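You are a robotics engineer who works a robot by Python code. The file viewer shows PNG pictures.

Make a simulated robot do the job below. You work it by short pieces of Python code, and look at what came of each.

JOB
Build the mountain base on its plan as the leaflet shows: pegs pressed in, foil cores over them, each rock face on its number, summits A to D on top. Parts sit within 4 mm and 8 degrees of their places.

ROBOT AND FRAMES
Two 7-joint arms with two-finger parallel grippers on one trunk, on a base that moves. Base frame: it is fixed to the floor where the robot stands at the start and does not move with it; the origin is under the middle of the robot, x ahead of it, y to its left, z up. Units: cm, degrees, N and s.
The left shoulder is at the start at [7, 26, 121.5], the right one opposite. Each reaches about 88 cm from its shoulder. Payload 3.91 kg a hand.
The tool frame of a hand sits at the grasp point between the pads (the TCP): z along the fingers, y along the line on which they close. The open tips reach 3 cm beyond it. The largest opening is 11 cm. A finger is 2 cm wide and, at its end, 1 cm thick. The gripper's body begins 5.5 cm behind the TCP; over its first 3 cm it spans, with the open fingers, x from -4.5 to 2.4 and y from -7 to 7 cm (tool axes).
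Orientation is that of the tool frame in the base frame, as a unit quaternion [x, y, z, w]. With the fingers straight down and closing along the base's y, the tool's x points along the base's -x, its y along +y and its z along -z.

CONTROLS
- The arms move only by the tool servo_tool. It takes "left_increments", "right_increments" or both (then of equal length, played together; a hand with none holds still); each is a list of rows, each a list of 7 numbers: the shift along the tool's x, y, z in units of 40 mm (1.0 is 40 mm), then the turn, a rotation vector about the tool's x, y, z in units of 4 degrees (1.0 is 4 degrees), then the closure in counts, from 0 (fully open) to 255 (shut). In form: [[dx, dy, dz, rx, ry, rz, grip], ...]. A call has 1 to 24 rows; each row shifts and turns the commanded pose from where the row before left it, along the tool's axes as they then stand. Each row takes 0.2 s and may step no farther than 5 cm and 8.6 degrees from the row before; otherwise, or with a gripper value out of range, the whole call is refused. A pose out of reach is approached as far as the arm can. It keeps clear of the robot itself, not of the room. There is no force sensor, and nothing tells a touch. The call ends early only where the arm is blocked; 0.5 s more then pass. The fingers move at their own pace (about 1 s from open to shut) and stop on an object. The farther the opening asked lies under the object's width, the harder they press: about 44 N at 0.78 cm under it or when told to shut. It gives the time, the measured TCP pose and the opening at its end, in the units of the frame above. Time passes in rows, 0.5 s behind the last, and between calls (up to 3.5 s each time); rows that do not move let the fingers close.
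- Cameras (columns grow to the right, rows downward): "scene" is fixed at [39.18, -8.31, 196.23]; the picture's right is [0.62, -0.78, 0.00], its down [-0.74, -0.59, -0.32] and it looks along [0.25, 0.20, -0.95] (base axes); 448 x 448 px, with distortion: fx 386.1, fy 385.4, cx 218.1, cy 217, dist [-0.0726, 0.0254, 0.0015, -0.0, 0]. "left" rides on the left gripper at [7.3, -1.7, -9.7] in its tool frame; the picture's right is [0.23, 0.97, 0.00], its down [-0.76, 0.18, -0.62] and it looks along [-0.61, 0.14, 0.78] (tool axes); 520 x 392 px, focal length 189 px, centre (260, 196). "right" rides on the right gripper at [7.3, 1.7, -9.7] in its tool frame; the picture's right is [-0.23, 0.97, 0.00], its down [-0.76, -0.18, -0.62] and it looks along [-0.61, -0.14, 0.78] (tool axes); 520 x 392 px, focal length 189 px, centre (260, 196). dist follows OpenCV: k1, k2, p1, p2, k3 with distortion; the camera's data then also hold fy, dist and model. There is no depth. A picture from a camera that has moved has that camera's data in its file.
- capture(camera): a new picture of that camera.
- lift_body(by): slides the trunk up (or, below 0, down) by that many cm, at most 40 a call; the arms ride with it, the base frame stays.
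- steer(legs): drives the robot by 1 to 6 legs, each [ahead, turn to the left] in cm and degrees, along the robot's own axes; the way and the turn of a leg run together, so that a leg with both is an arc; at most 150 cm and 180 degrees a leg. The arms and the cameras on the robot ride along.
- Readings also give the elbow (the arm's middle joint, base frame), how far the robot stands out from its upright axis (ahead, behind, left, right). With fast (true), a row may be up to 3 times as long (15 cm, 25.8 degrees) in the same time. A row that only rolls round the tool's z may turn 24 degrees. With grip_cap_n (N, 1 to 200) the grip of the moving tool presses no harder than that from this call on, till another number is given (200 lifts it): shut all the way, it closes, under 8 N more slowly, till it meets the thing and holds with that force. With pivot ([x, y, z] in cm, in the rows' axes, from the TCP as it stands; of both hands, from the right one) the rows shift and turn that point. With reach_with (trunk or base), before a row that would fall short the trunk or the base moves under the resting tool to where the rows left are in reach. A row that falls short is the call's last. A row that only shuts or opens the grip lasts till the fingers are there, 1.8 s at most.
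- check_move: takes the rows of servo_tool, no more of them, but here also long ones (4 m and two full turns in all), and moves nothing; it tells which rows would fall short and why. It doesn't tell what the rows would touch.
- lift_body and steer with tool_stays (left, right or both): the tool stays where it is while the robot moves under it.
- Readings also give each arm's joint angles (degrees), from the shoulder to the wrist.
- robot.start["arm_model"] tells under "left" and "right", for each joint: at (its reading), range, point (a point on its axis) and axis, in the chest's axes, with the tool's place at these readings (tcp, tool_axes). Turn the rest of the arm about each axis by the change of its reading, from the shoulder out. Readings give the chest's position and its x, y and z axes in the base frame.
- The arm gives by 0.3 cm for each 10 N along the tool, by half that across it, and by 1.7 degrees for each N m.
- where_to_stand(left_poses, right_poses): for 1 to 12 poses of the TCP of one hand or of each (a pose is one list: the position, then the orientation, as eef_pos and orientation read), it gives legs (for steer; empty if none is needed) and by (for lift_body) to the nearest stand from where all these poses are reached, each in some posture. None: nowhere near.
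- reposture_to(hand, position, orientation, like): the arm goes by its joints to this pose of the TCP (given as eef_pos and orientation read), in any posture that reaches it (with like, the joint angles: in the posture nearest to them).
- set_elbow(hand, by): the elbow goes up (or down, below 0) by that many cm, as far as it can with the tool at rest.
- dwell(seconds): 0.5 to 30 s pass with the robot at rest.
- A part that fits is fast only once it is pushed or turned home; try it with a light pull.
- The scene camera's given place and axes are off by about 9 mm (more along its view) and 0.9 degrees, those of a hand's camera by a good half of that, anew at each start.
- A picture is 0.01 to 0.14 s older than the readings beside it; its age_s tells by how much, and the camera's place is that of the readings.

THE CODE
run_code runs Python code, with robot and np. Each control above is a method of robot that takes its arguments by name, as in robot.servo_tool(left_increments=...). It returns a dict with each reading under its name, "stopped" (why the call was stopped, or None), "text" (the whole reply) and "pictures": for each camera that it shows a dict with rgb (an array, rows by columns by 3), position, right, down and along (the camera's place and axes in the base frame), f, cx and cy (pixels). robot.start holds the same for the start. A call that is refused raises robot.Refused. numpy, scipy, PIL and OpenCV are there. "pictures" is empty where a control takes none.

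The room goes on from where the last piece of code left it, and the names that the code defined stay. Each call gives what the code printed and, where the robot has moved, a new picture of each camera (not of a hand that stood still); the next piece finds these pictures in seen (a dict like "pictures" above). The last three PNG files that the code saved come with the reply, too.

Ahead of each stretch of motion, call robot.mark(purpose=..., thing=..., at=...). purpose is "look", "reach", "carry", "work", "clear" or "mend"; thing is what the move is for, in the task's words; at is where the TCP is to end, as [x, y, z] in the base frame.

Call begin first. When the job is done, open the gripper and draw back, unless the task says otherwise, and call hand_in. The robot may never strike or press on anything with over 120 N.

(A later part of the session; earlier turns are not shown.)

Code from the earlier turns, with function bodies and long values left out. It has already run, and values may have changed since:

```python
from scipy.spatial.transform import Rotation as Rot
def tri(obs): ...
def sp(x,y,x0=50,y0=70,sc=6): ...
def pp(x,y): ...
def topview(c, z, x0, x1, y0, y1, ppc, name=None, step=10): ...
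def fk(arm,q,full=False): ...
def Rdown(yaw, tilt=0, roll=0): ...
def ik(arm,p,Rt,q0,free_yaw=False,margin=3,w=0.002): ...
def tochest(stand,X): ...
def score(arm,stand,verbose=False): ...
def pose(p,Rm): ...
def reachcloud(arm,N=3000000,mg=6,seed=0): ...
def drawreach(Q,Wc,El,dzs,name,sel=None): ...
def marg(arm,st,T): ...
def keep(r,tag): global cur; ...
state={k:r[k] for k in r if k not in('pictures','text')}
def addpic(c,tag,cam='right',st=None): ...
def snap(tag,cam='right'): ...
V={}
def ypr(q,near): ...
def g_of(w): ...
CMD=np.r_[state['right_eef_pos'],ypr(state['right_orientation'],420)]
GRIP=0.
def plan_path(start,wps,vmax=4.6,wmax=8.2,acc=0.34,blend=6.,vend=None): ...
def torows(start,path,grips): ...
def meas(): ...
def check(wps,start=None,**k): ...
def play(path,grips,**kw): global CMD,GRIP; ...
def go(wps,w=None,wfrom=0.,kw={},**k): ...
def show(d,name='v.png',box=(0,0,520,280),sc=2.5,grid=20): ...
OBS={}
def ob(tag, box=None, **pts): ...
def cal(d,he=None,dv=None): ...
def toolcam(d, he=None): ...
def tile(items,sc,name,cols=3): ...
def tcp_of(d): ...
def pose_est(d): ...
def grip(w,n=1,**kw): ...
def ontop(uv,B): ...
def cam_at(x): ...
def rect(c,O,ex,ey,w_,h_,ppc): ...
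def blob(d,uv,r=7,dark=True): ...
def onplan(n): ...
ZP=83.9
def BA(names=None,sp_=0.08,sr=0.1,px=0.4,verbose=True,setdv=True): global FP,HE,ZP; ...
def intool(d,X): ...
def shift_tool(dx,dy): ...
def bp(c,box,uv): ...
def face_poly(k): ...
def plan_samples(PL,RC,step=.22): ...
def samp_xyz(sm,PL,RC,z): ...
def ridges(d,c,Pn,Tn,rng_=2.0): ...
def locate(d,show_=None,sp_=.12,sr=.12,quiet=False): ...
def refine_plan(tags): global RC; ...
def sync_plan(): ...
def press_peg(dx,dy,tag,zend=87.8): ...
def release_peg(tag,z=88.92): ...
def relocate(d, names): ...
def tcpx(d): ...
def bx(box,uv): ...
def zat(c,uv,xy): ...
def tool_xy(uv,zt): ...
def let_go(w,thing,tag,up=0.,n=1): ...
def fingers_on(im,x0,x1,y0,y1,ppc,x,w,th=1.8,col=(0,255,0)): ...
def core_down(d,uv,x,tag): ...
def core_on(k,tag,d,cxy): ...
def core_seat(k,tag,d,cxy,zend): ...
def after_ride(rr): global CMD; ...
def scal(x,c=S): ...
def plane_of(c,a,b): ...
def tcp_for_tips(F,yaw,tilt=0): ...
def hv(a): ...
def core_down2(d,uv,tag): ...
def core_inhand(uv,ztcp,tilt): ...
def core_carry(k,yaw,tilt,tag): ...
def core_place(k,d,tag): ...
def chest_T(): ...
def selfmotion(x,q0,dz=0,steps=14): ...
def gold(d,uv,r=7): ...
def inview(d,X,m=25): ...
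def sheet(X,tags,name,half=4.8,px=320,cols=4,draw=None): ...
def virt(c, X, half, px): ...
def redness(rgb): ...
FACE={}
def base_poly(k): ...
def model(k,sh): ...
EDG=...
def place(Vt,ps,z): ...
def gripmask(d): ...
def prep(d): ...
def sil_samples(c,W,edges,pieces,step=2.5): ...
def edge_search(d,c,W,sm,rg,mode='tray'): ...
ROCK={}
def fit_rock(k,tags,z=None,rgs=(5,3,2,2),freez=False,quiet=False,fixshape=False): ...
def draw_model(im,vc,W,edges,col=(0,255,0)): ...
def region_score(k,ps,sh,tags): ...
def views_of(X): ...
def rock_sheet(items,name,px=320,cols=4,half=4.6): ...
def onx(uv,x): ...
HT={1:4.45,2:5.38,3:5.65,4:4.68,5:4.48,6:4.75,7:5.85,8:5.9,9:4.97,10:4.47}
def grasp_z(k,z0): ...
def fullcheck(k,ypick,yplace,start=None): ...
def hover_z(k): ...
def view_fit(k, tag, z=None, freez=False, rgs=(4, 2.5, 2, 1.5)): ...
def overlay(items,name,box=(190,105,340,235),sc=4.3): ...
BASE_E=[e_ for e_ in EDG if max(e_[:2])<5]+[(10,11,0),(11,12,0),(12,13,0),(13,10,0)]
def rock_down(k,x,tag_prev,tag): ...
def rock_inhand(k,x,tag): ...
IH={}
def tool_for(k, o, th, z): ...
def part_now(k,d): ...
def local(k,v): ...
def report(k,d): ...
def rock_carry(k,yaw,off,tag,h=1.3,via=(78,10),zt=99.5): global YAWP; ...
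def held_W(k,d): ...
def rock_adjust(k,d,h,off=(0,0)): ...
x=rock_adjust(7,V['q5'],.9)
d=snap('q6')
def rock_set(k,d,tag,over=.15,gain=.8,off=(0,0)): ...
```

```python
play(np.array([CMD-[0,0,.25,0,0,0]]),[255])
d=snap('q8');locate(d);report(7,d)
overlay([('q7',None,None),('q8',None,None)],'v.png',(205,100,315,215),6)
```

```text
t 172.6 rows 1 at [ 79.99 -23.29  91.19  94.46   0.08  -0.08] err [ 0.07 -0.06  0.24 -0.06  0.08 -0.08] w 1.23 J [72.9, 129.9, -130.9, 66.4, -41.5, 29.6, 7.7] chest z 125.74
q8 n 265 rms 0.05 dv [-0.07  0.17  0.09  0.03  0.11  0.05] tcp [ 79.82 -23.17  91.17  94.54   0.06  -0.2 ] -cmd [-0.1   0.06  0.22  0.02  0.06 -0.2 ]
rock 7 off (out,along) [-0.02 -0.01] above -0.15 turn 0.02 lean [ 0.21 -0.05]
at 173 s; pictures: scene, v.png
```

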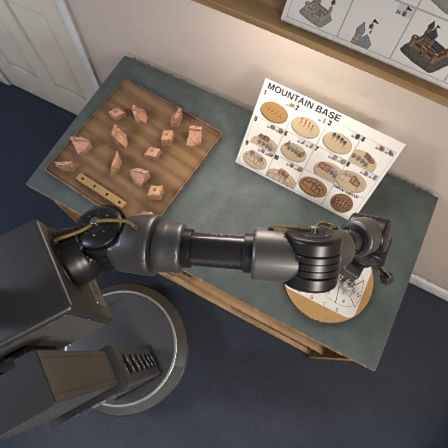

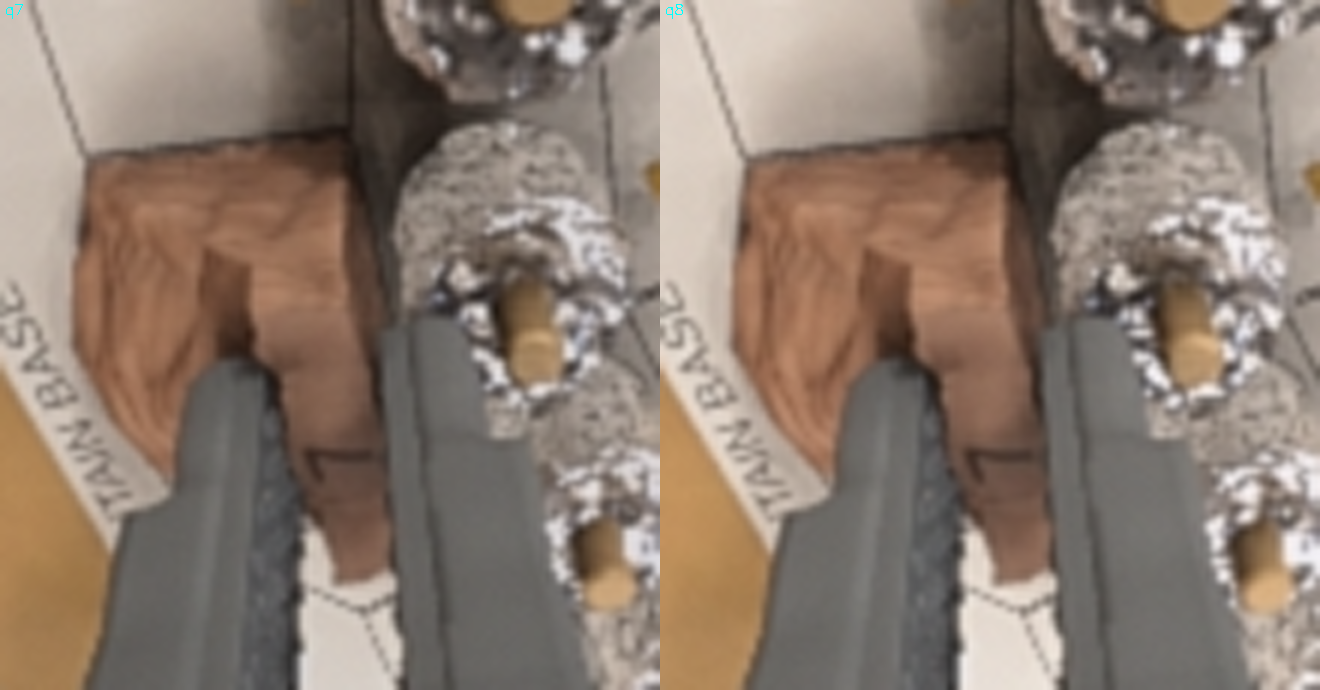

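```python
ZT=82.74
def rock_release(k,tag,w=1.85,up=.2,out=0.):
    robot.mark(purpose='clear',thing='rock face %d'%k,at=[float(CMD[0]),float(CMD[1]),97])
    x=CMD+np.r_[out*hv(FACE[k]['th'])[:2],up,0,0,0]
    play(np.array([CMD+[0,0,up,0,0,0],x]),[g_of(w)]*2)
    d=snap(tag);locate(d);return d
def to_rock(k,yaw,tag,via=(78,10),w=3.6):
    p=ROCK[k]['ps'];yp=p[2]+90+180*np.round((yaw-p[2]-90)/180)
    robot.mark(purpose='reach',thing='rock face %d'%k,at=[float(p[0]),float(p[1]),grasp_z(k,ZT)])
    wp=[[CMD[0],CMD[1],98,*CMD[3:]],[*via,99.5,(CMD[3]+yp)/2],[p[0],p[1],97.5,yp],[p[0],p[1],hover_z(k),yp]]
    c=check(wp+[[p[0],p[1],grasp_z(k,ZT)-.2,yp]],blend=[3,14,4,.1]);print(c);assert 'every' in c
    go(wp,w=w,wfrom=.3,blend=[3,14,4])
    d=snap(tag);x=view_fit(k,tag)
    overlay([(tag,None,None),(tag,place(model(k,ROCK[k]['sh']),x[:3],x[3]),EDG)],'v.png',(190,95,340,225));return x
rock_release(7,'q9')
overlay([('q8',None,None),('q9',None,None)],'v2.png',(205,100,315,215),6)
ROCK[6]['sh'][2:]=[1.25,1.0,.35]
x=to_rock(6,50,'r1')
```

```text
t 173.8 rows 2 at [ 80.03 -23.47  91.09  94.46   0.25  -0.23] err [ 0.11 -0.24 -0.06 -0.06  0.25 -0.23] w 1.82 J [72.9, 129.9, -130.9, 66.4, -41.5, 29.7, 7.6] chest z 125.86
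q9 n 266 rms 0.05 dv [-0.14  0.07 -0.    0.04  0.01  0.03] tcp [ 79.86 -23.28  91.09  94.51   0.15  -0.27] -cmd [-0.06 -0.04 -0.07 -0.01  0.15 -0.27]
right hand would fall short: row 22, 23, 24 (row 22: joint 1, 2 at its end (1 is at the shoulder); short by 2.7 cm and 0.0 degrees; another posture of the arm reaches the last pose; with reach_with the robot looks for a place from which the rows are in reach)
Traceback (most recent call last):
  File "code93", line 19, in <module>
    x=to_rock(6,50,'r1')
  File "code93", line 12, in to_rock
    c=check(wp+[[p[0],p[1],grasp_z(k,ZT)-.2,yp]],blend=[3,14,4,.1]);print(c);assert 'every' in c
                                                                                    ^^^^^^^^^^^^
AssertionError
at 174 s; pictures: scene, right, v2.png
```

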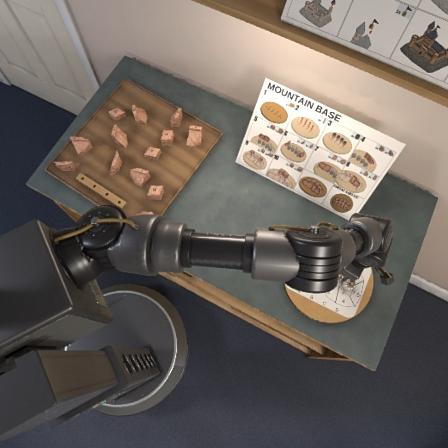

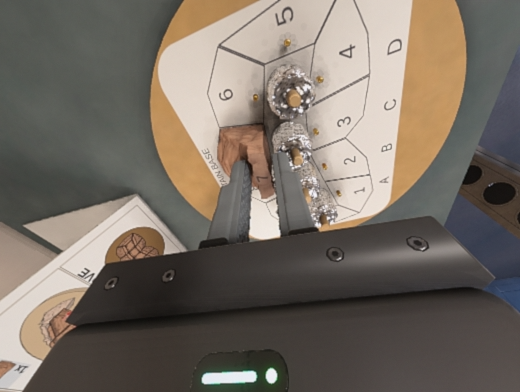

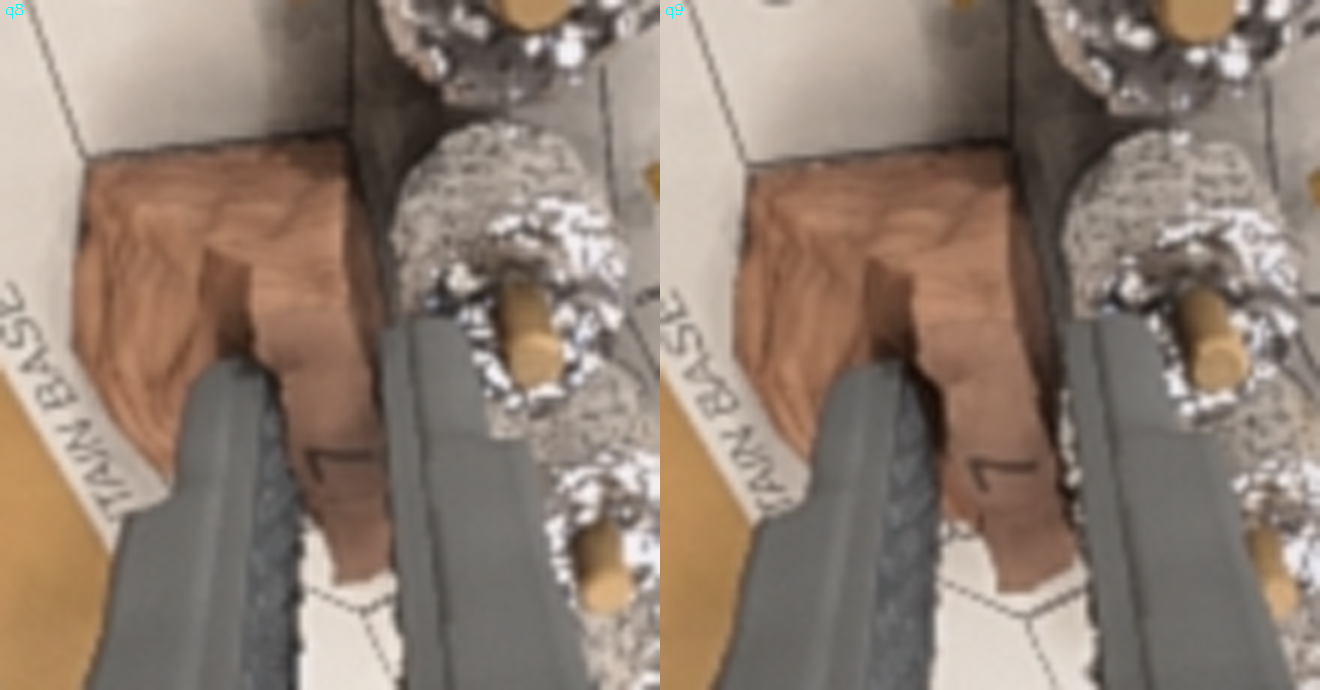

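```python
p=ROCK[6]['ps'];yp=50.4
for via in[(78,10,99.5),(78,10,94),(81,10,99.5),(81,10,96),(83,12,96),(75,10,96),(80,20,96),(80,0,96)]:
    wp=[[CMD[0],CMD[1],96,*CMD[3:]],[*via,(CMD[3]+yp)/2],[p[0],p[1],96,yp],[p[0],p[1],grasp_z(6,ZT)-.2,yp]]
    print(via,check(wp,blend=[3,14,4])[:110])
```

```text
(78, 10, 99.5) right hand would fall short: row 21, 22, 23 (row 21: joint 1, 2 at its end (1 is at the shoulder); short by 2.
(78, 10, 94) every row is in reach
(81, 10, 99.5) right hand would fall short: row 21, 22, 23 (row 21: joint 1, 2 at its end (1 is at the shoulder); short by 2.
(81, 10, 96) right hand would fall short: row 15 (row 15: joint 5 at its end (1 is at the shoulder); short by 4.2 cm and 2.
(83, 12, 96) right hand would fall short: row 15 (row 15: joint 5 at its end (1 is at the shoulder); short by 4.4 cm and 2.
(75, 10, 96) right hand would fall short: row 15, 22, 23 (row 15: joint 5 at its end (1 is at the shoulder); short by 4.3 c
(80, 20, 96) every row is in reach
(80, 0, 96) right hand would fall short: row 15 (row 15: joint 5 at its end (1 is at the shoulder); short by 4.2 cm and 2.
at 174 s; pictures: scene
```

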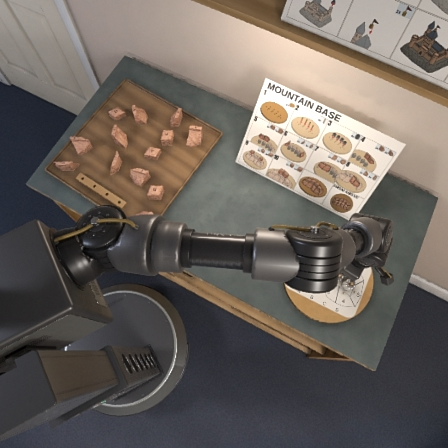

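```python
def chk_path(wps,blend,dz=0,n=24):
    W=[np.r_[w,np.zeros(6-len(w))]-[0,0,dz,0,0,0] for w in wps]
    path=plan_path(CMD,W,blend=blend)
    if len(path)>n: path=path[np.unique(np.linspace(0,len(path)-1,n).round().astype(int))]
    try: return robot.check_move(right_increments=torows(CMD,path,[GRIP]*len(path)))['text']
    except Exception as ex: return str(ex)
YP={6:(50.4,81.5),8:(297.8,114.7),9:(202.8,115.9),10:(204.7,190.6),5:(129,11),1:(112.5,116.1),2:(210.5,114.7),3:(340.3,94.9),4:(125,81.4)}
for dz in(3,4.5,6):
    for k in(6,8,9,10,5):
        p=ROCK[k]['ps'];o=FACE[k]['o'];yp,yq=YP[k]
        a=chk_path([[CMD[0],CMD[1],97,*CMD[3:]],[77,12,97,(CMD[3]+yp)/2],[p[0],p[1],96.5,yp],[p[0],p[1],grasp_z(k,ZT)-.2,yp]],[3,14,4],dz)
        b=chk_path([[o[0],o[1],100,yq],[o[0],o[1],grasp_z(k,ZP)-.3,yq]],[3],dz)
        print(dz,k,a[:90],'|',b[:100])
```

```text
3 6 every row is in reach | every row is in reach
3 8 every row is in reach | every row is in reach
3 9 every row is in reach | every row is in reach
3 10 every row is in reach | every row is in reach
3 5 every row is in reach | every row is in reach
4.5 6 every row is in reach | every row is in reach
4.5 8 every row is in reach | every row is in reach
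4.5 9 every row is in reach | every row is in reach
4.5 10 every row is in reach | every row is in reach
4.5 5 every row is in reach | every row is in reach
6 6 every row is in reach | every row is in reach
6 8 every row is in reach | every row is in reach
6 9 every row is in reach | every row is in reach
6 10 every row is in reach | every row is in reach
6 5 every row is in reach | every row is in reach
at 174 s; pictures: scene
```

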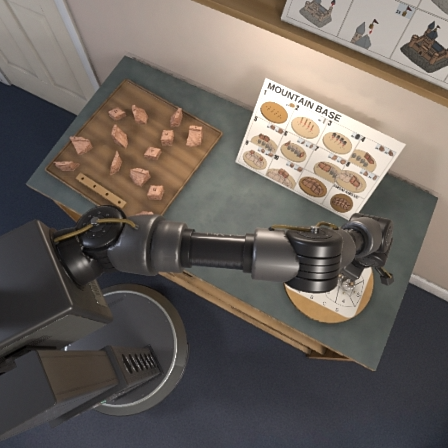

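```python
def lift(dz):
    rr=robot.lift_body(by=float(dz));state.update({k_:rr[k_] for k_ in rr if k_ not in('pictures','text')});CMD[2]+=dz
    print(rr['stopped'],state['chest position'],state['right_joint angles'],(meas()-CMD).round(2))
lift(4.5)
def to_rock(k,yaw,tag,via=(77,12,97),w=3.6,zup=97):
    p=ROCK[k]['ps'];yp=p[2]+90+180*np.round((yaw-p[2]-90)/180)
    robot.mark(purpose='reach',thing='rock face %d'%k,at=[float(p[0]),float(p[1]),grasp_z(k,ZT)])
    wp=[[CMD[0],CMD[1],max(zup,CMD[2]+.5),*CMD[3:]],[*via,(CMD[3]+yp)/2],[p[0],p[1],96.5,yp],[p[0],p[1],hover_z(k),yp]]
    c=check(wp+[[p[0],p[1],grasp_z(k,ZT)-.2,yp]],blend=[3,14,4,.1]);print(c);assert 'every' in c
    go(wp,w=w,wfrom=.3,blend=[3,14,4])
    d=snap(tag);x=view_fit(k,tag)
    overlay([(tag,None,None),(tag,place(model(k,ROCK[k]['sh']),x[:3],x[3]),EDG)],'v.png',(190,95,340,225));return x
x=to_rock(6,50,'r1')
```

```text
None [16.08, 24.21, 130.12] [73.4, 130.2, -130.1, 66.1, -42.8, 29.4, 6.7] [ 0.22 -0.15 -0.09 -0.06  0.25 -0.23]
every row is in reach
t 179.9 rows 22 at [82.52 59.94 91.6  50.67 -0.11 -0.31] err [-0.04 -0.05  0.18  0.31 -0.11 -0.31] w 3.6 J [85.0, 41.5, -110.6, 58.7, -67.3, 9.2, 125.7] chest z 130.21
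view fit r1 [ 82.58  60.   320.99  82.73] sd [0.02 0.03 0.66 0.03] n 118 vs before [ 0.02  0.01  0.63 -0.01]
at 180 s; pictures: scene, right, left, v.png
```

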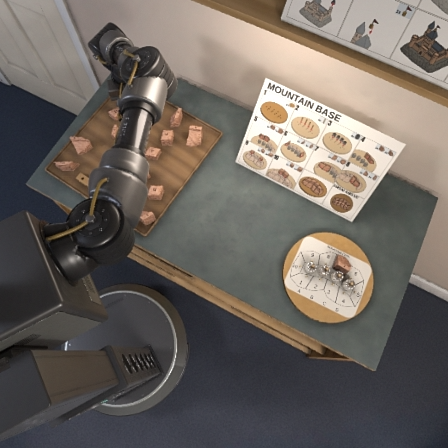

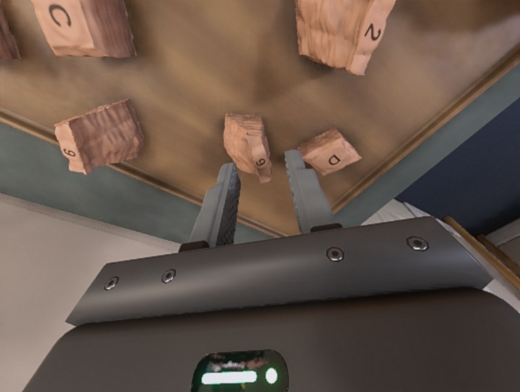

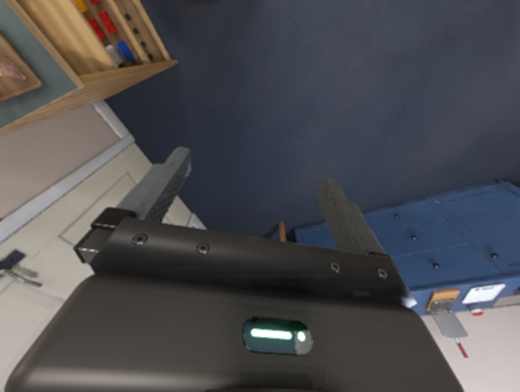

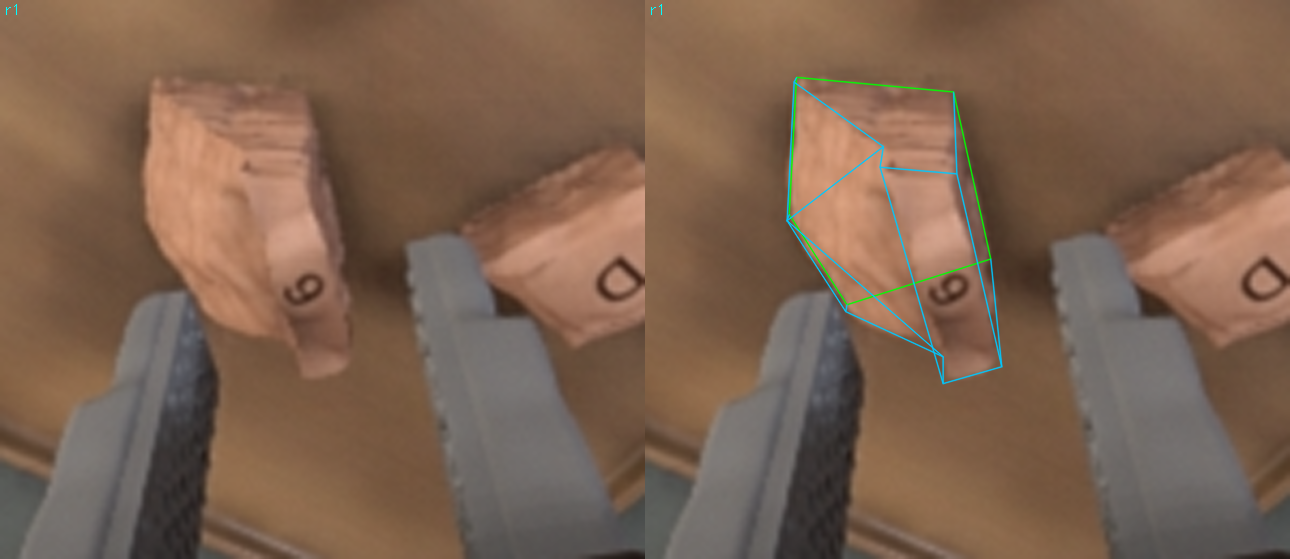

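```python
def rock_grab(k,x,prev,tag):
    rock_down(k,x,prev,tag+'a');ROCK[k]['ps']=x[:3];xa=view_fit(k,tag+'a',freez=True);rock_inhand(k,xa,tag+'a');A=IH[k]
    assert abs(A[0][1])<.4 and abs(A[0][0])<.5 and abs(meas()[2]-CMD[2])<.5
    grip(0,grip_cap_n=20)
    d=snap(tag+'b');ROCK[k]['ps']=xa[:3];xb=view_fit(k,tag+'b',z=xa[3]);rock_inhand(k,xb,tag+'b');B=IH[k]
    zs=[tcpx(V[tag+s])[2] for s in'ab']+[V[tag+s]['p'][2] for s in'ab']
    pz=.7*(np.mean(zs)-82.76)+.3*(A[0][2]+B[0][2])/2
    ang=np.degrees(np.arctan2(B[1][1,0],B[1][0,0]));a0=90*np.sign(ang);ang=a0+.3*(ang-a0)
    tc=toolcam(None)['position'];pt=(A[0]+B[0])/2;pt[1]=.6*B[0][1];pt[0]+=(pz-pt[2])*(pt[0]-tc[0])/(pt[2]-tc[2])*.8;pt[2]=pz
    IH[k]=(pt,Rot.from_euler('z',ang,degrees=True).as_matrix()@np.diag([1,-1,-1.]));print('in hand',pt.round(2),round(ang,2))
    overlay([(tag+'a',None,None),(tag+'b',held_W(k,d),BASE_E)],'v.png',(195,105,325,225),5)
rock_grab(6,x,'r1','r2')
```

```text
move [ 0.12 -0.03 -2.02  0.31  0.05  0.19]
t 180.9 rows 4 at [82.67 59.72 89.45 50.67 -0.11 -0.31] err [-0.   -0.24  0.05 -0.01 -0.15 -0.49] w 3.6 J [82.5, 40.7, -110.7, 56.1, -65.3, 9.4, 124.5] chest z 130.21
tcp [82.65 60.   89.49 50.59 -0.02 -0.36] want [82.58 60.   89.53 50.99  0.    0.  ]
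view fit r2a [ 82.62  60.14 320.85  82.68] sd [0.03 0.03 0.63 0.09] n 111 vs before [ 0.04  0.13 -0.14 -0.06]
pin in tool [-0.09  0.07  6.81] outward in tool [-0.004 -1.    -0.006]
t 183.4 rows 1 at [82.62 59.8  89.42 50.57  0.05  0.15] err [-0.05 -0.16  0.02 -0.11  0.01 -0.03] w 1.23 J [82.5, 40.7, -110.5, 56.6, -65.3, 8.6, 124.9] chest z 130.21
view fit r2b [ 82.72  59.88 320.8   82.68] sd [0.03 0.03 0.97 0.03] n 77 vs before [ 0.1  -0.25 -0.05 -0.  ]
pin in tool [-0.08 -0.02  6.75] outward in tool [-0.005 -1.    -0.   ]
in hand [-0.06 -0.01  6.71] -90.08
at 183 s; pictures: scene, right, v.png
```

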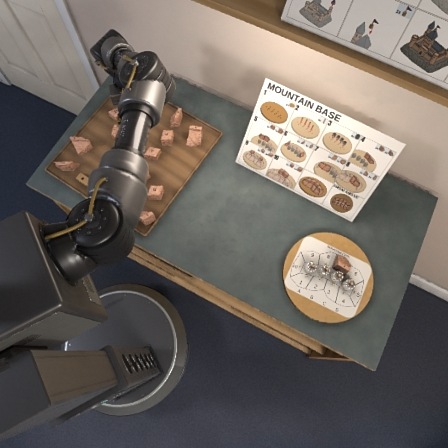

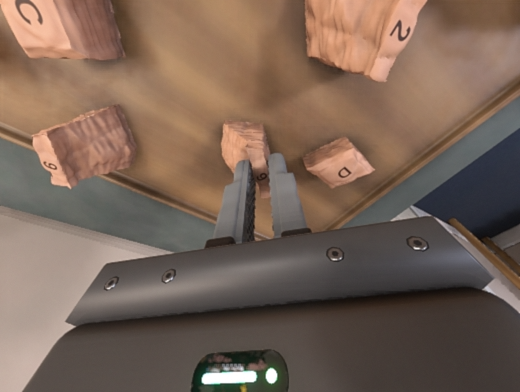

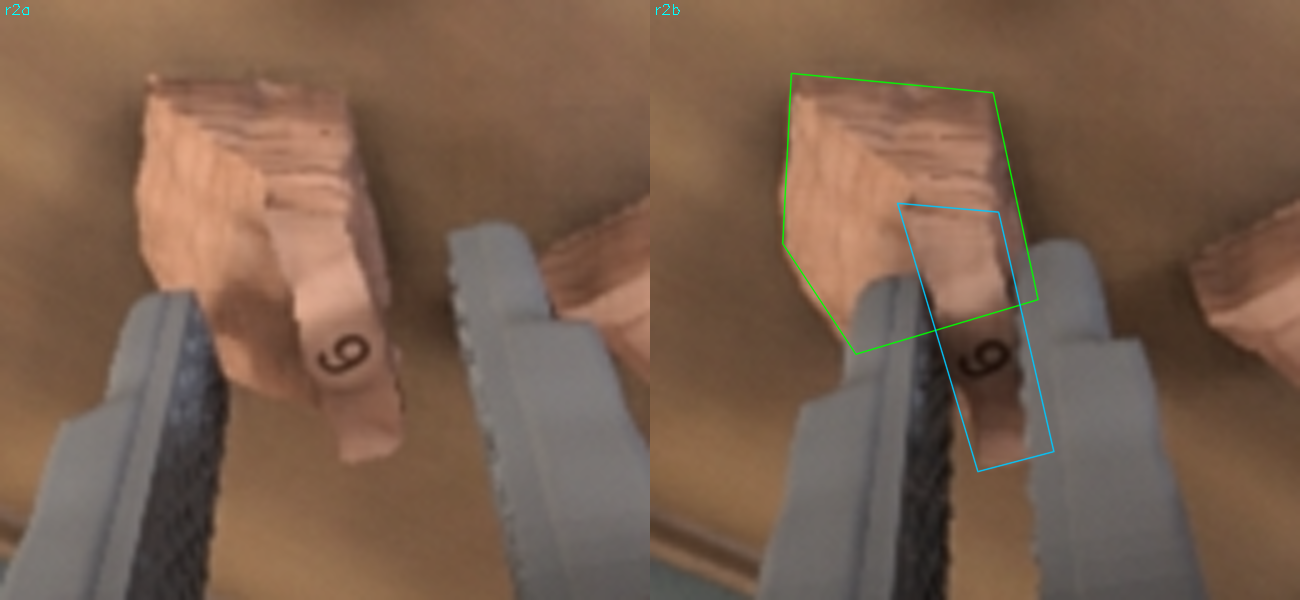

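```python
def rock_carry(k,yaw,off,tag,h=1.3,via=(77,12,98.5),ref=None):
    global YAWP
    YAWP=yaw;F=FACE[k];o=F['o']+off[0]*hv(F['th'])[:2]+off[1]*hv(F['th']+90)[:2];t=tool_for(k,o,F['th'],ZP+h);pz=IH[k][0][2]
    robot.mark(purpose='carry',thing='rock face %d'%k,at=[float(v) for v in tool_for(k,F['o'],F['th'],ZP)[:3]])
    wp=[[CMD[0],CMD[1],91.6+pz,CMD[3],CMD[4],CMD[5]],[*via,(CMD[3]+t[3])/2],[t[0],t[1],93.3+pz,*t[3:]],t]
    c=check(wp+[t-[0,0,h+.3,0,0,0]],blend=[2.5,14,2.5,.1]);print(c);assert 'every' in c
    go(wp,blend=[2.5,14,2.5])
    d=snap(tag);locate(d);report(k,d)
    overlay([(ref,None,None),(tag,held_W(k,d),BASE_E)],'v.png',(195,100,325,225),5);return d
d=rock_carry(6,81,(.4,-.5),'r3',ref='r2b')
```

```text
every row is in reach
t 189.6 rows 25 at [ 80.14 -28.08  92.01  81.49   0.07  -0.09] err [ 0.14 -0.15 -0.01  0.02  0.07 -0.09] w 1.23 J [89.0, 126.1, -142.9, 43.9, -47.0, 36.0, 7.2] chest z 130.31
r3 n 269 rms 0.04 dv [ 0.01  0.07  0.08  0.01 -0.02  0.13] tcp [ 79.92 -27.91  91.96  81.42   0.    -0.14] -cmd [-0.08  0.03 -0.06 -0.05  0.   -0.14]
rock 6 off (out,along) [ 0.3  -0.48] above 1.24 turn -0.05 lean [ 0.14 -0.02]
at 190 s; pictures: scene, right, v.png
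```

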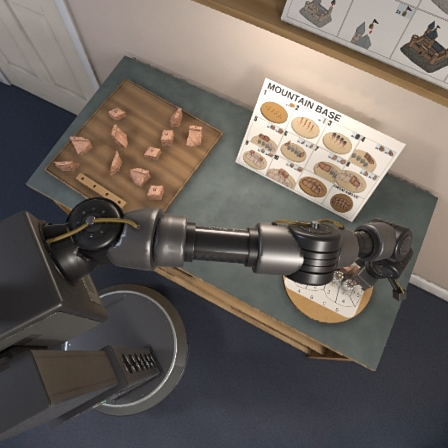

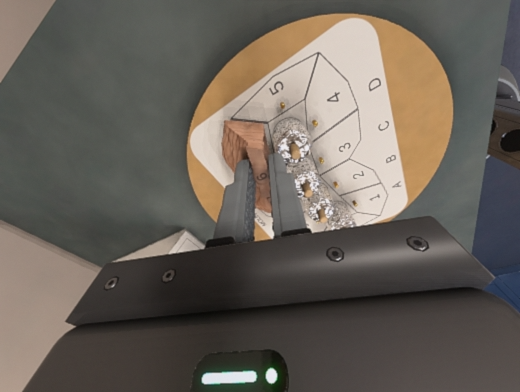

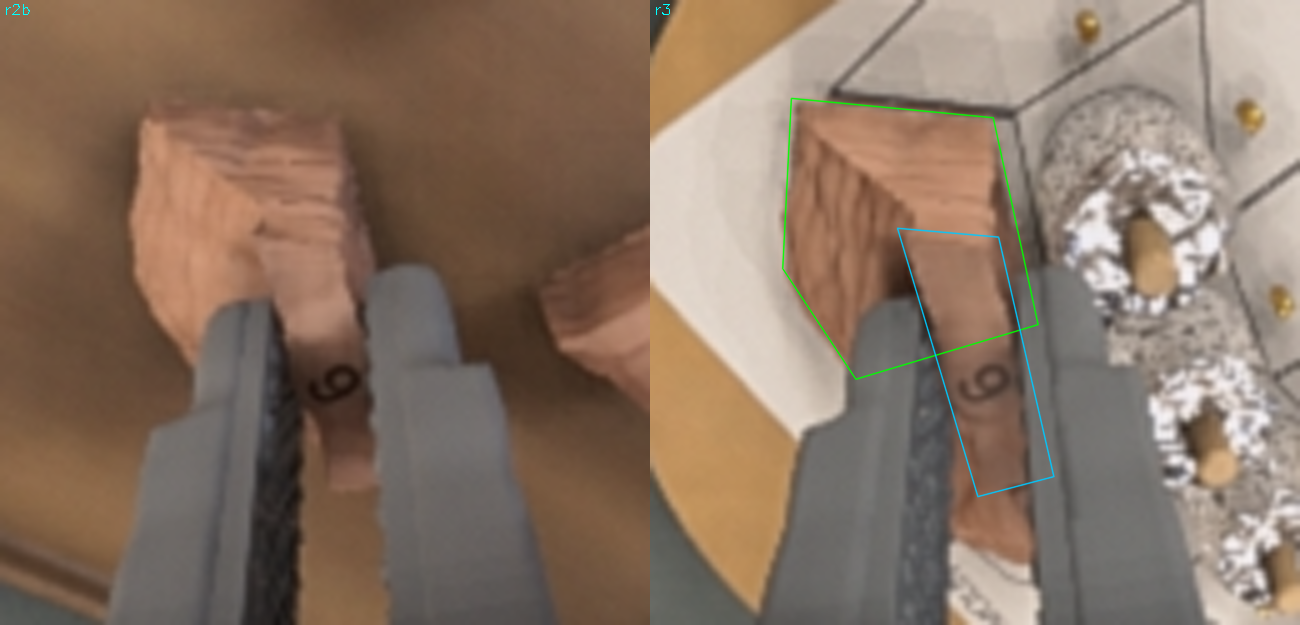

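```python
def rock_finish(k,d,tag,off=(0,0),over=.25):
    x=rock_adjust(k,d,.92,off)
    play(np.array([(CMD+x)/2,x]),[255]*2)
    d=snap(tag+'a');locate(d);o,th=report(k,d)
    assert np.linalg.norm(o[:2]-FACE[k]['o'])<.3
    return rock_set(k,d,tag+'b',over=over)
rock_finish(6,V['r3'],'r4',off=(.02,-.04));
```

```text
t 190.4 rows 2 at [ 79.77 -27.69  91.6   81.49   0.07  -0.09] err [-0.01 -0.23 -0.09  0.02  0.07 -0.09] w 1.23 J [91.5, 127.0, -140.4, 43.4, -50.9, 32.7, 3.8] chest z 130.66
r4a n 287 rms 0.05 dv [-0.11  0.08  0.03  0.05 -0.05  0.07] tcp [ 79.71 -27.45  91.58  81.39   0.07  -0.08] -cmd [-0.08  0.01 -0.11 -0.08  0.07 -0.08]
rock 6 off (out,along) [ 0.03 -0.05] above 0.86 turn -0.08 lean [ 0.07 -0.08]
t 191.4 rows 4 at [ 79.85 -27.59  90.64  81.56  -0.15   0.17] err [ 0.09 -0.18  0.06  0.1  -0.15  0.17] w 1.23 J [93.6, 126.6, -142.6, 42.0, -50.1, 32.7, 3.8] chest z 130.67
r4b n 263 rms 0.05 dv [-0.06  0.06 -0.03  0.05 -0.01  0.03] tcp [ 79.65 -27.35  90.75  81.4   -0.25   0.08] -cmd [-0.11  0.06  0.17 -0.06 -0.25  0.08]
rock 6 off (out,along) [-0.02 -0.  ] above 0.04 turn -0.06 lean [-0.04  0.26]
at 191 s; pictures: scene, right, v.png
```

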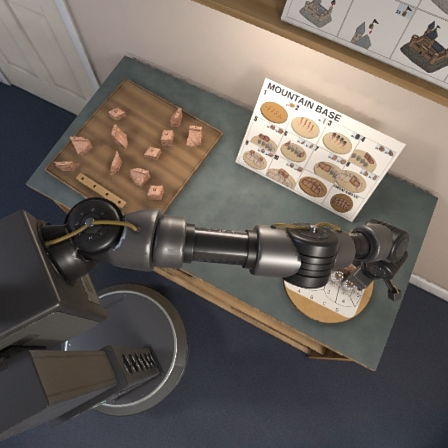

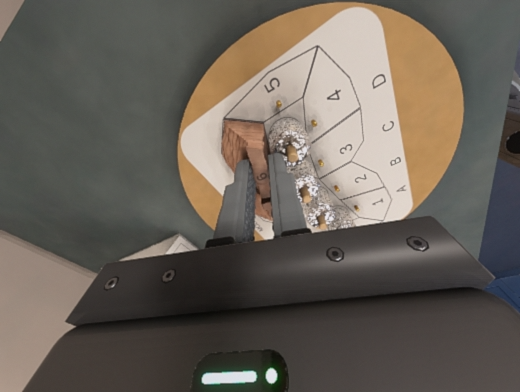

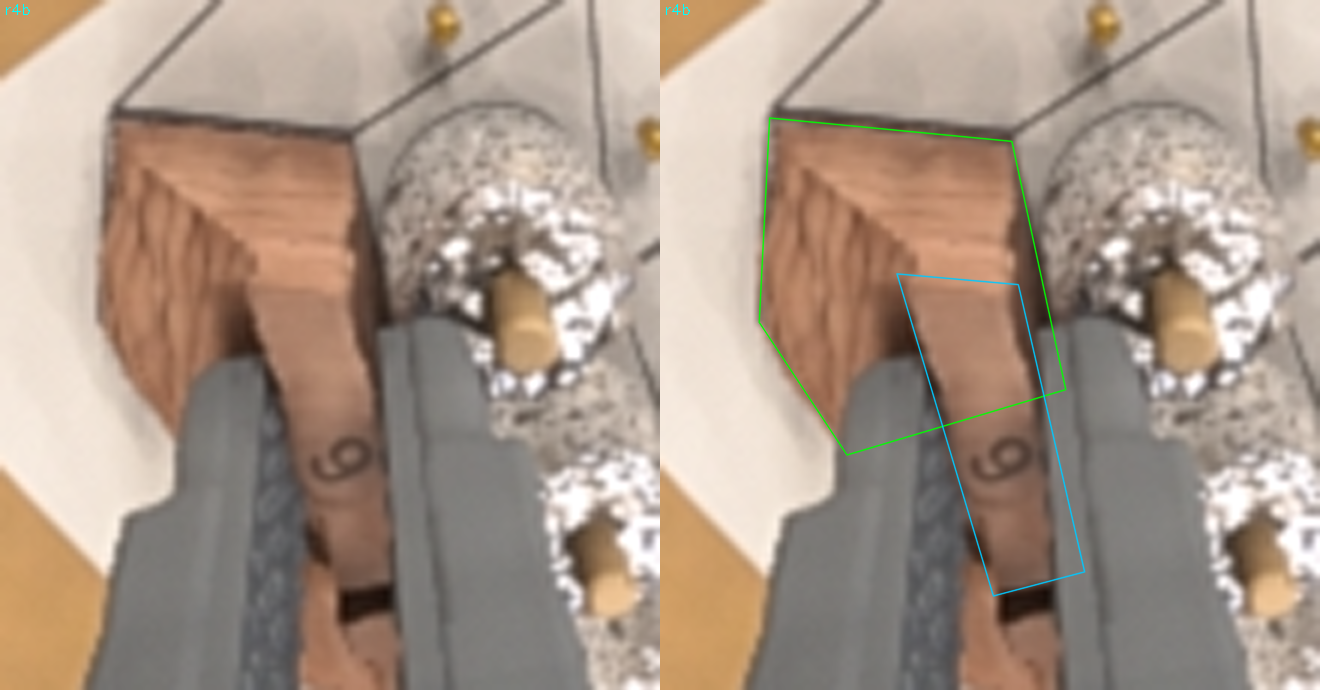

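```python
rock_release(6,'r5',w=1.8,up=.25)
overlay([('r4b',None,None),('r5',None,None)],'v2.png',(205,100,315,215),6)
ROCK[8]['sh']=np.array([6.05,6.0,1.25,1.0,.35])
x=to_rock(8,298,'s1')
```

```text
t 192.9 rows 2 at [ 79.86 -27.63  90.77  81.4    0.06  -0.25] err [ 0.1  -0.22 -0.06 -0.06  0.06 -0.25] w 1.82 J [93.6, 126.3, -143.1, 41.4, -50.3, 33.5, 3.7] chest z 130.76
r5 n 254 rms 0.05 dv [-0.06  0.03 -0.2   0.01 -0.04  0.1 ] tcp [ 79.72 -27.41  90.72  81.41   0.06  -0.25] -cmd [-0.04  0.   -0.11 -0.06  0.06 -0.25]
every row is in reach
t 199.8 rows 31 at [ 89.47  38.78  92.76 298.66  -0.26   0.02] err [-0.08 -0.24  0.04  0.24 -0.26  0.02] w 3.61 J [64.3, 73.3, -77.5, 78.9, -76.4, -4.5, -137.8] chest z 130.48
view fit s1 [ 89.26  39.06 209.96  82.74] sd [0.03 0.03 0.6  0.03] n 151 vs before [-0.28  0.04  1.54 -0.  ]
at 200 s; pictures: scene, right, v2.png, v.png
```

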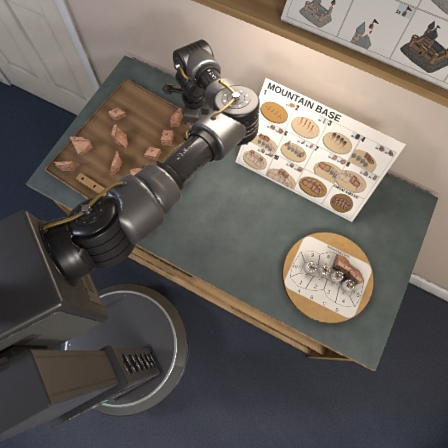

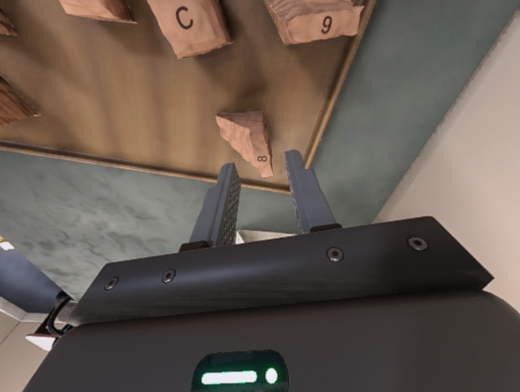

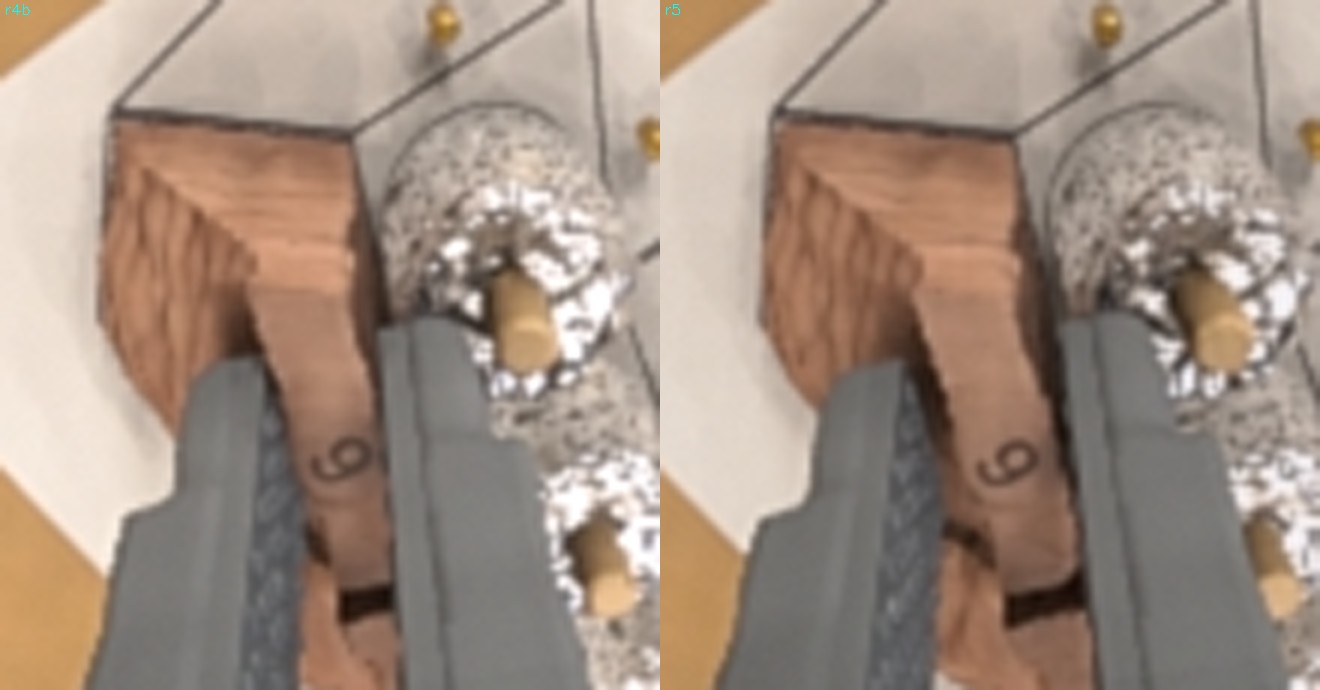

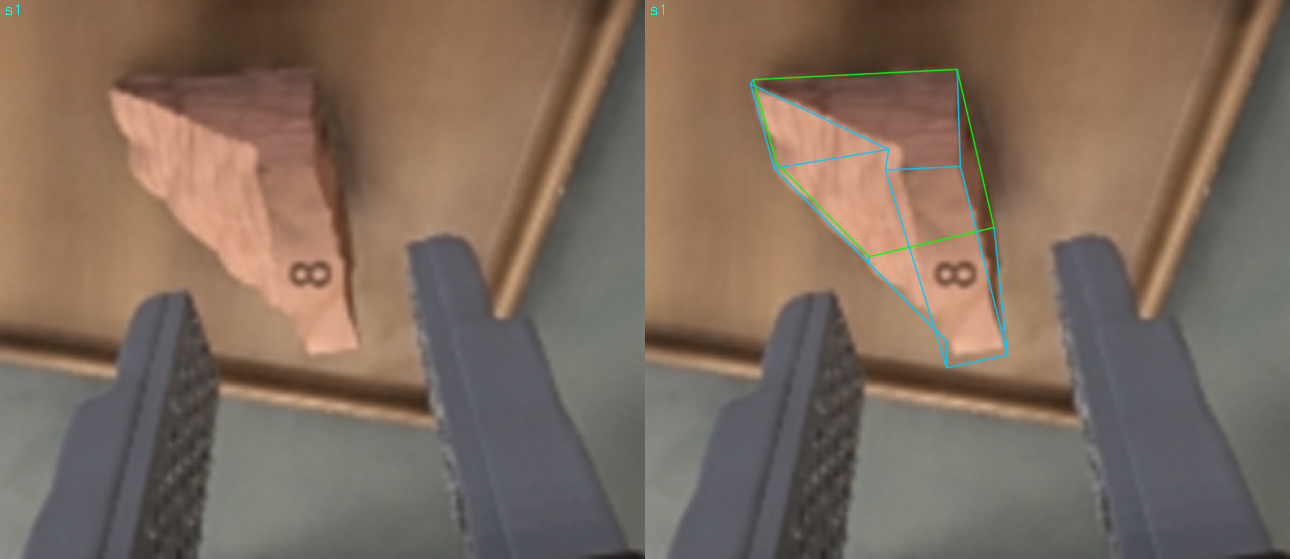

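```python
ob('s1',(190,95,4.3),L8=(310,273))
X,e=tri([(cal(V[t]),u) for t,u in OBS['L8'].items()]);print(X,X[2]-ZT,e)
ROCK[8]['tags'].append('s1');ROCK[8]['ps']=x[:3];fit_rock(8,ROCK[8]['tags'],rgs=(3,2,2))
rock_sheet([(8,'q1'),(8,'k1'),(8,'s1')],'v.png',430,3)
```

```text
[89.30126528 39.10379398 88.84903044] 6.109030444619208 [array([0.3, 0.5]), array([0.5, 0.3]), array([-0. , -0.4]), array([-0.2,  0.9])]
8 pose [ 89.47  39.03 208.81] sd [0.05 0.04 0.44] shape [6.07 5.83 1.   0.98 0.44] z 82.74 0.01 n {'stand1': 23, 'a1': 27, 'k1': 57, 'q1': 60, 's1': 64} rms 0.52
at 200 s; pictures: v.png
```

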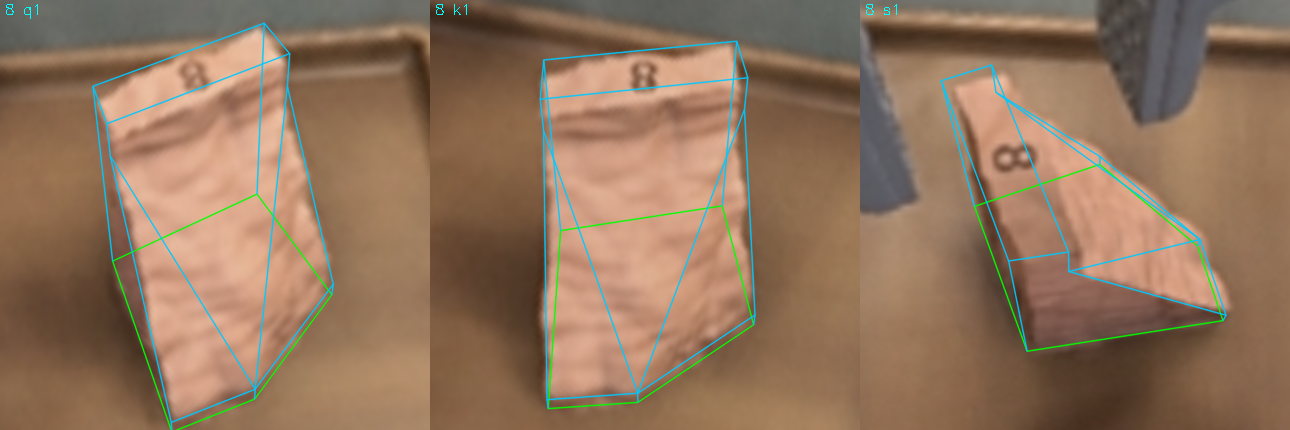

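```python
HT[8]=6.0;ROCK[8]['sh']=np.array([6.05,5.85,1.2,1.0,.4]);ROCK[8]['ps']=x[:3];x=view_fit(8,'s1');x[2]=209.5
rock_grab(8,x,'s1','s2')
```

```text
view fit s1 [ 89.26  39.07 210.08  82.73] sd [0.03 0.03 0.58 0.03] n 152 vs before [ 0.    0.01  0.11 -0.01]
move [-0.08  0.15 -2.02  0.89  0.27  0.  ]
t 200.9 rows 4 at [ 89.41  39.04  90.78 299.07   0.35  -0.08] err [-0.06 -0.13  0.08 -0.24  0.08 -0.08] w 3.61 J [62.4, 71.8, -78.2, 77.0, -74.0, -5.1, -138.8] chest z 130.48
tcp [ 89.38  39.14  90.91 299.08   0.18  -0.07] want [ 89.26  39.07  90.78 299.5    0.     0.  ]
view fit s2a [ 89.37  39.04 209.99  82.74] sd [0.02 0.04 0.57 0.08] n 154 vs before [ 0.11 -0.02  0.49 -0.  ]
pin in tool [-0.06 -0.06  8.17] outward in tool [-0.016 -1.    -0.001]
t 203.0 rows 1 at [ 89.4   39.01  90.77 299.07   0.35  -0.08] err [-0.07 -0.16  0.07 -0.24  0.08 -0.08] w 1.24 J [62.3, 71.8, -78.2, 77.0, -74.0, -5.0, -138.9] chest z 130.48
view fit s2b [ 89.32  38.97 209.57  82.74] sd [0.03 0.04 0.76 0.03] n 98 vs before [-0.06 -0.07 -0.42  0.  ]
pin in tool [-0.09 -0.11  8.16] outward in tool [-0.008 -1.    -0.   ]
in hand [-0.05 -0.06  8.11] -90.14
at 203 s; pictures: scene, right, v.png
```

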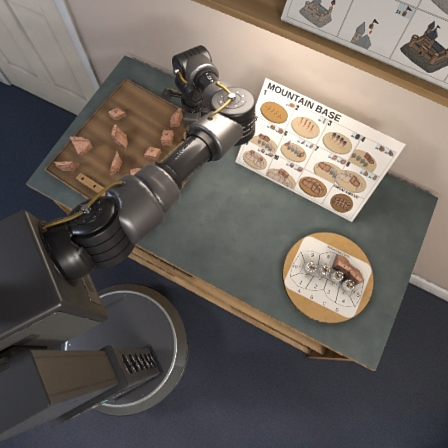

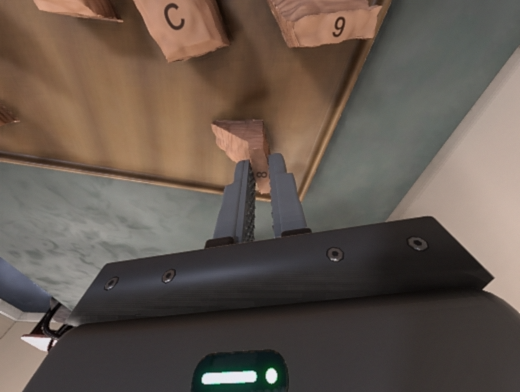

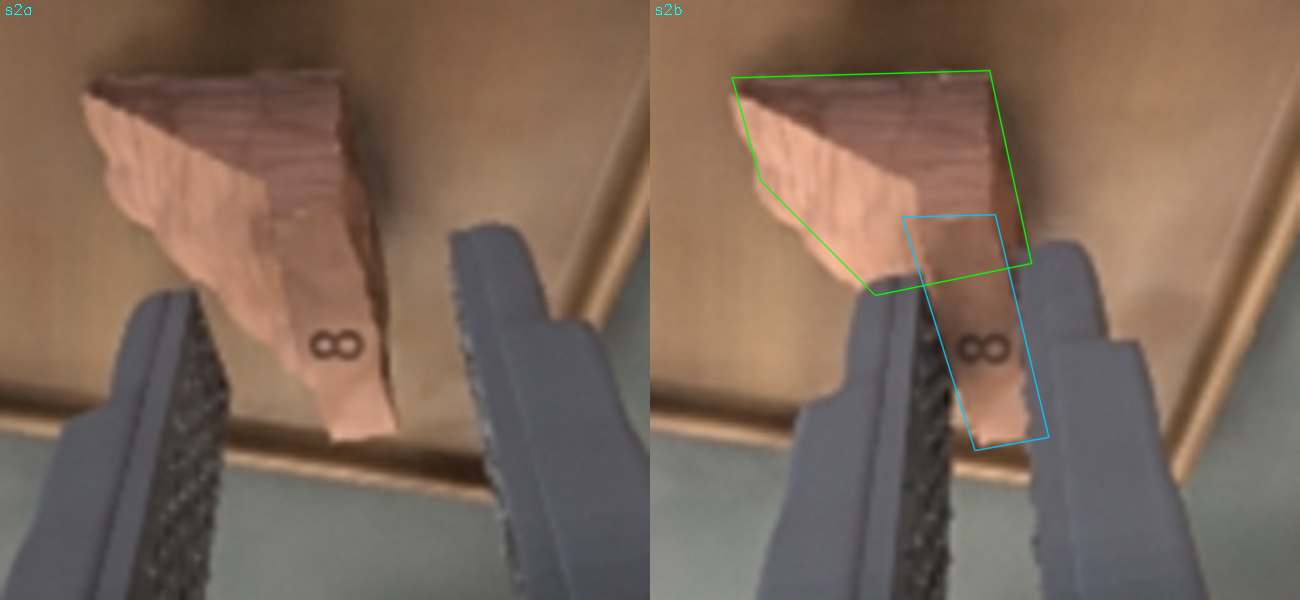

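```python
d=rock_carry(8,115,(.35,.6),'s3',via=(77,12,99),ref='s2b')
```

```text
every row is in reach
t 209.8 rows 29 at [ 78.86 -18.57  93.25 114.59   0.03  -0.16] err [ 0.07 -0.14 -0.16  0.02  0.03 -0.16] w 1.23 J [84.8, 136.5, -119.2, 75.3, -59.0, 11.5, -16.8] chest z 130.19
s3 n 161 rms 0.06 dv [-0.11  0.05 -0.12  0.05 -0.01  0.07] tcp [ 78.6  -18.43  93.3  114.42  -0.05  -0.11] -cmd [-0.19 -0.   -0.11 -0.15 -0.05 -0.11]
rock 8 off (out,along) [0.16 0.67] above 1.19 turn -0.15 lean [0.08 0.09]
at 210 s; pictures: scene, right, v.png
```

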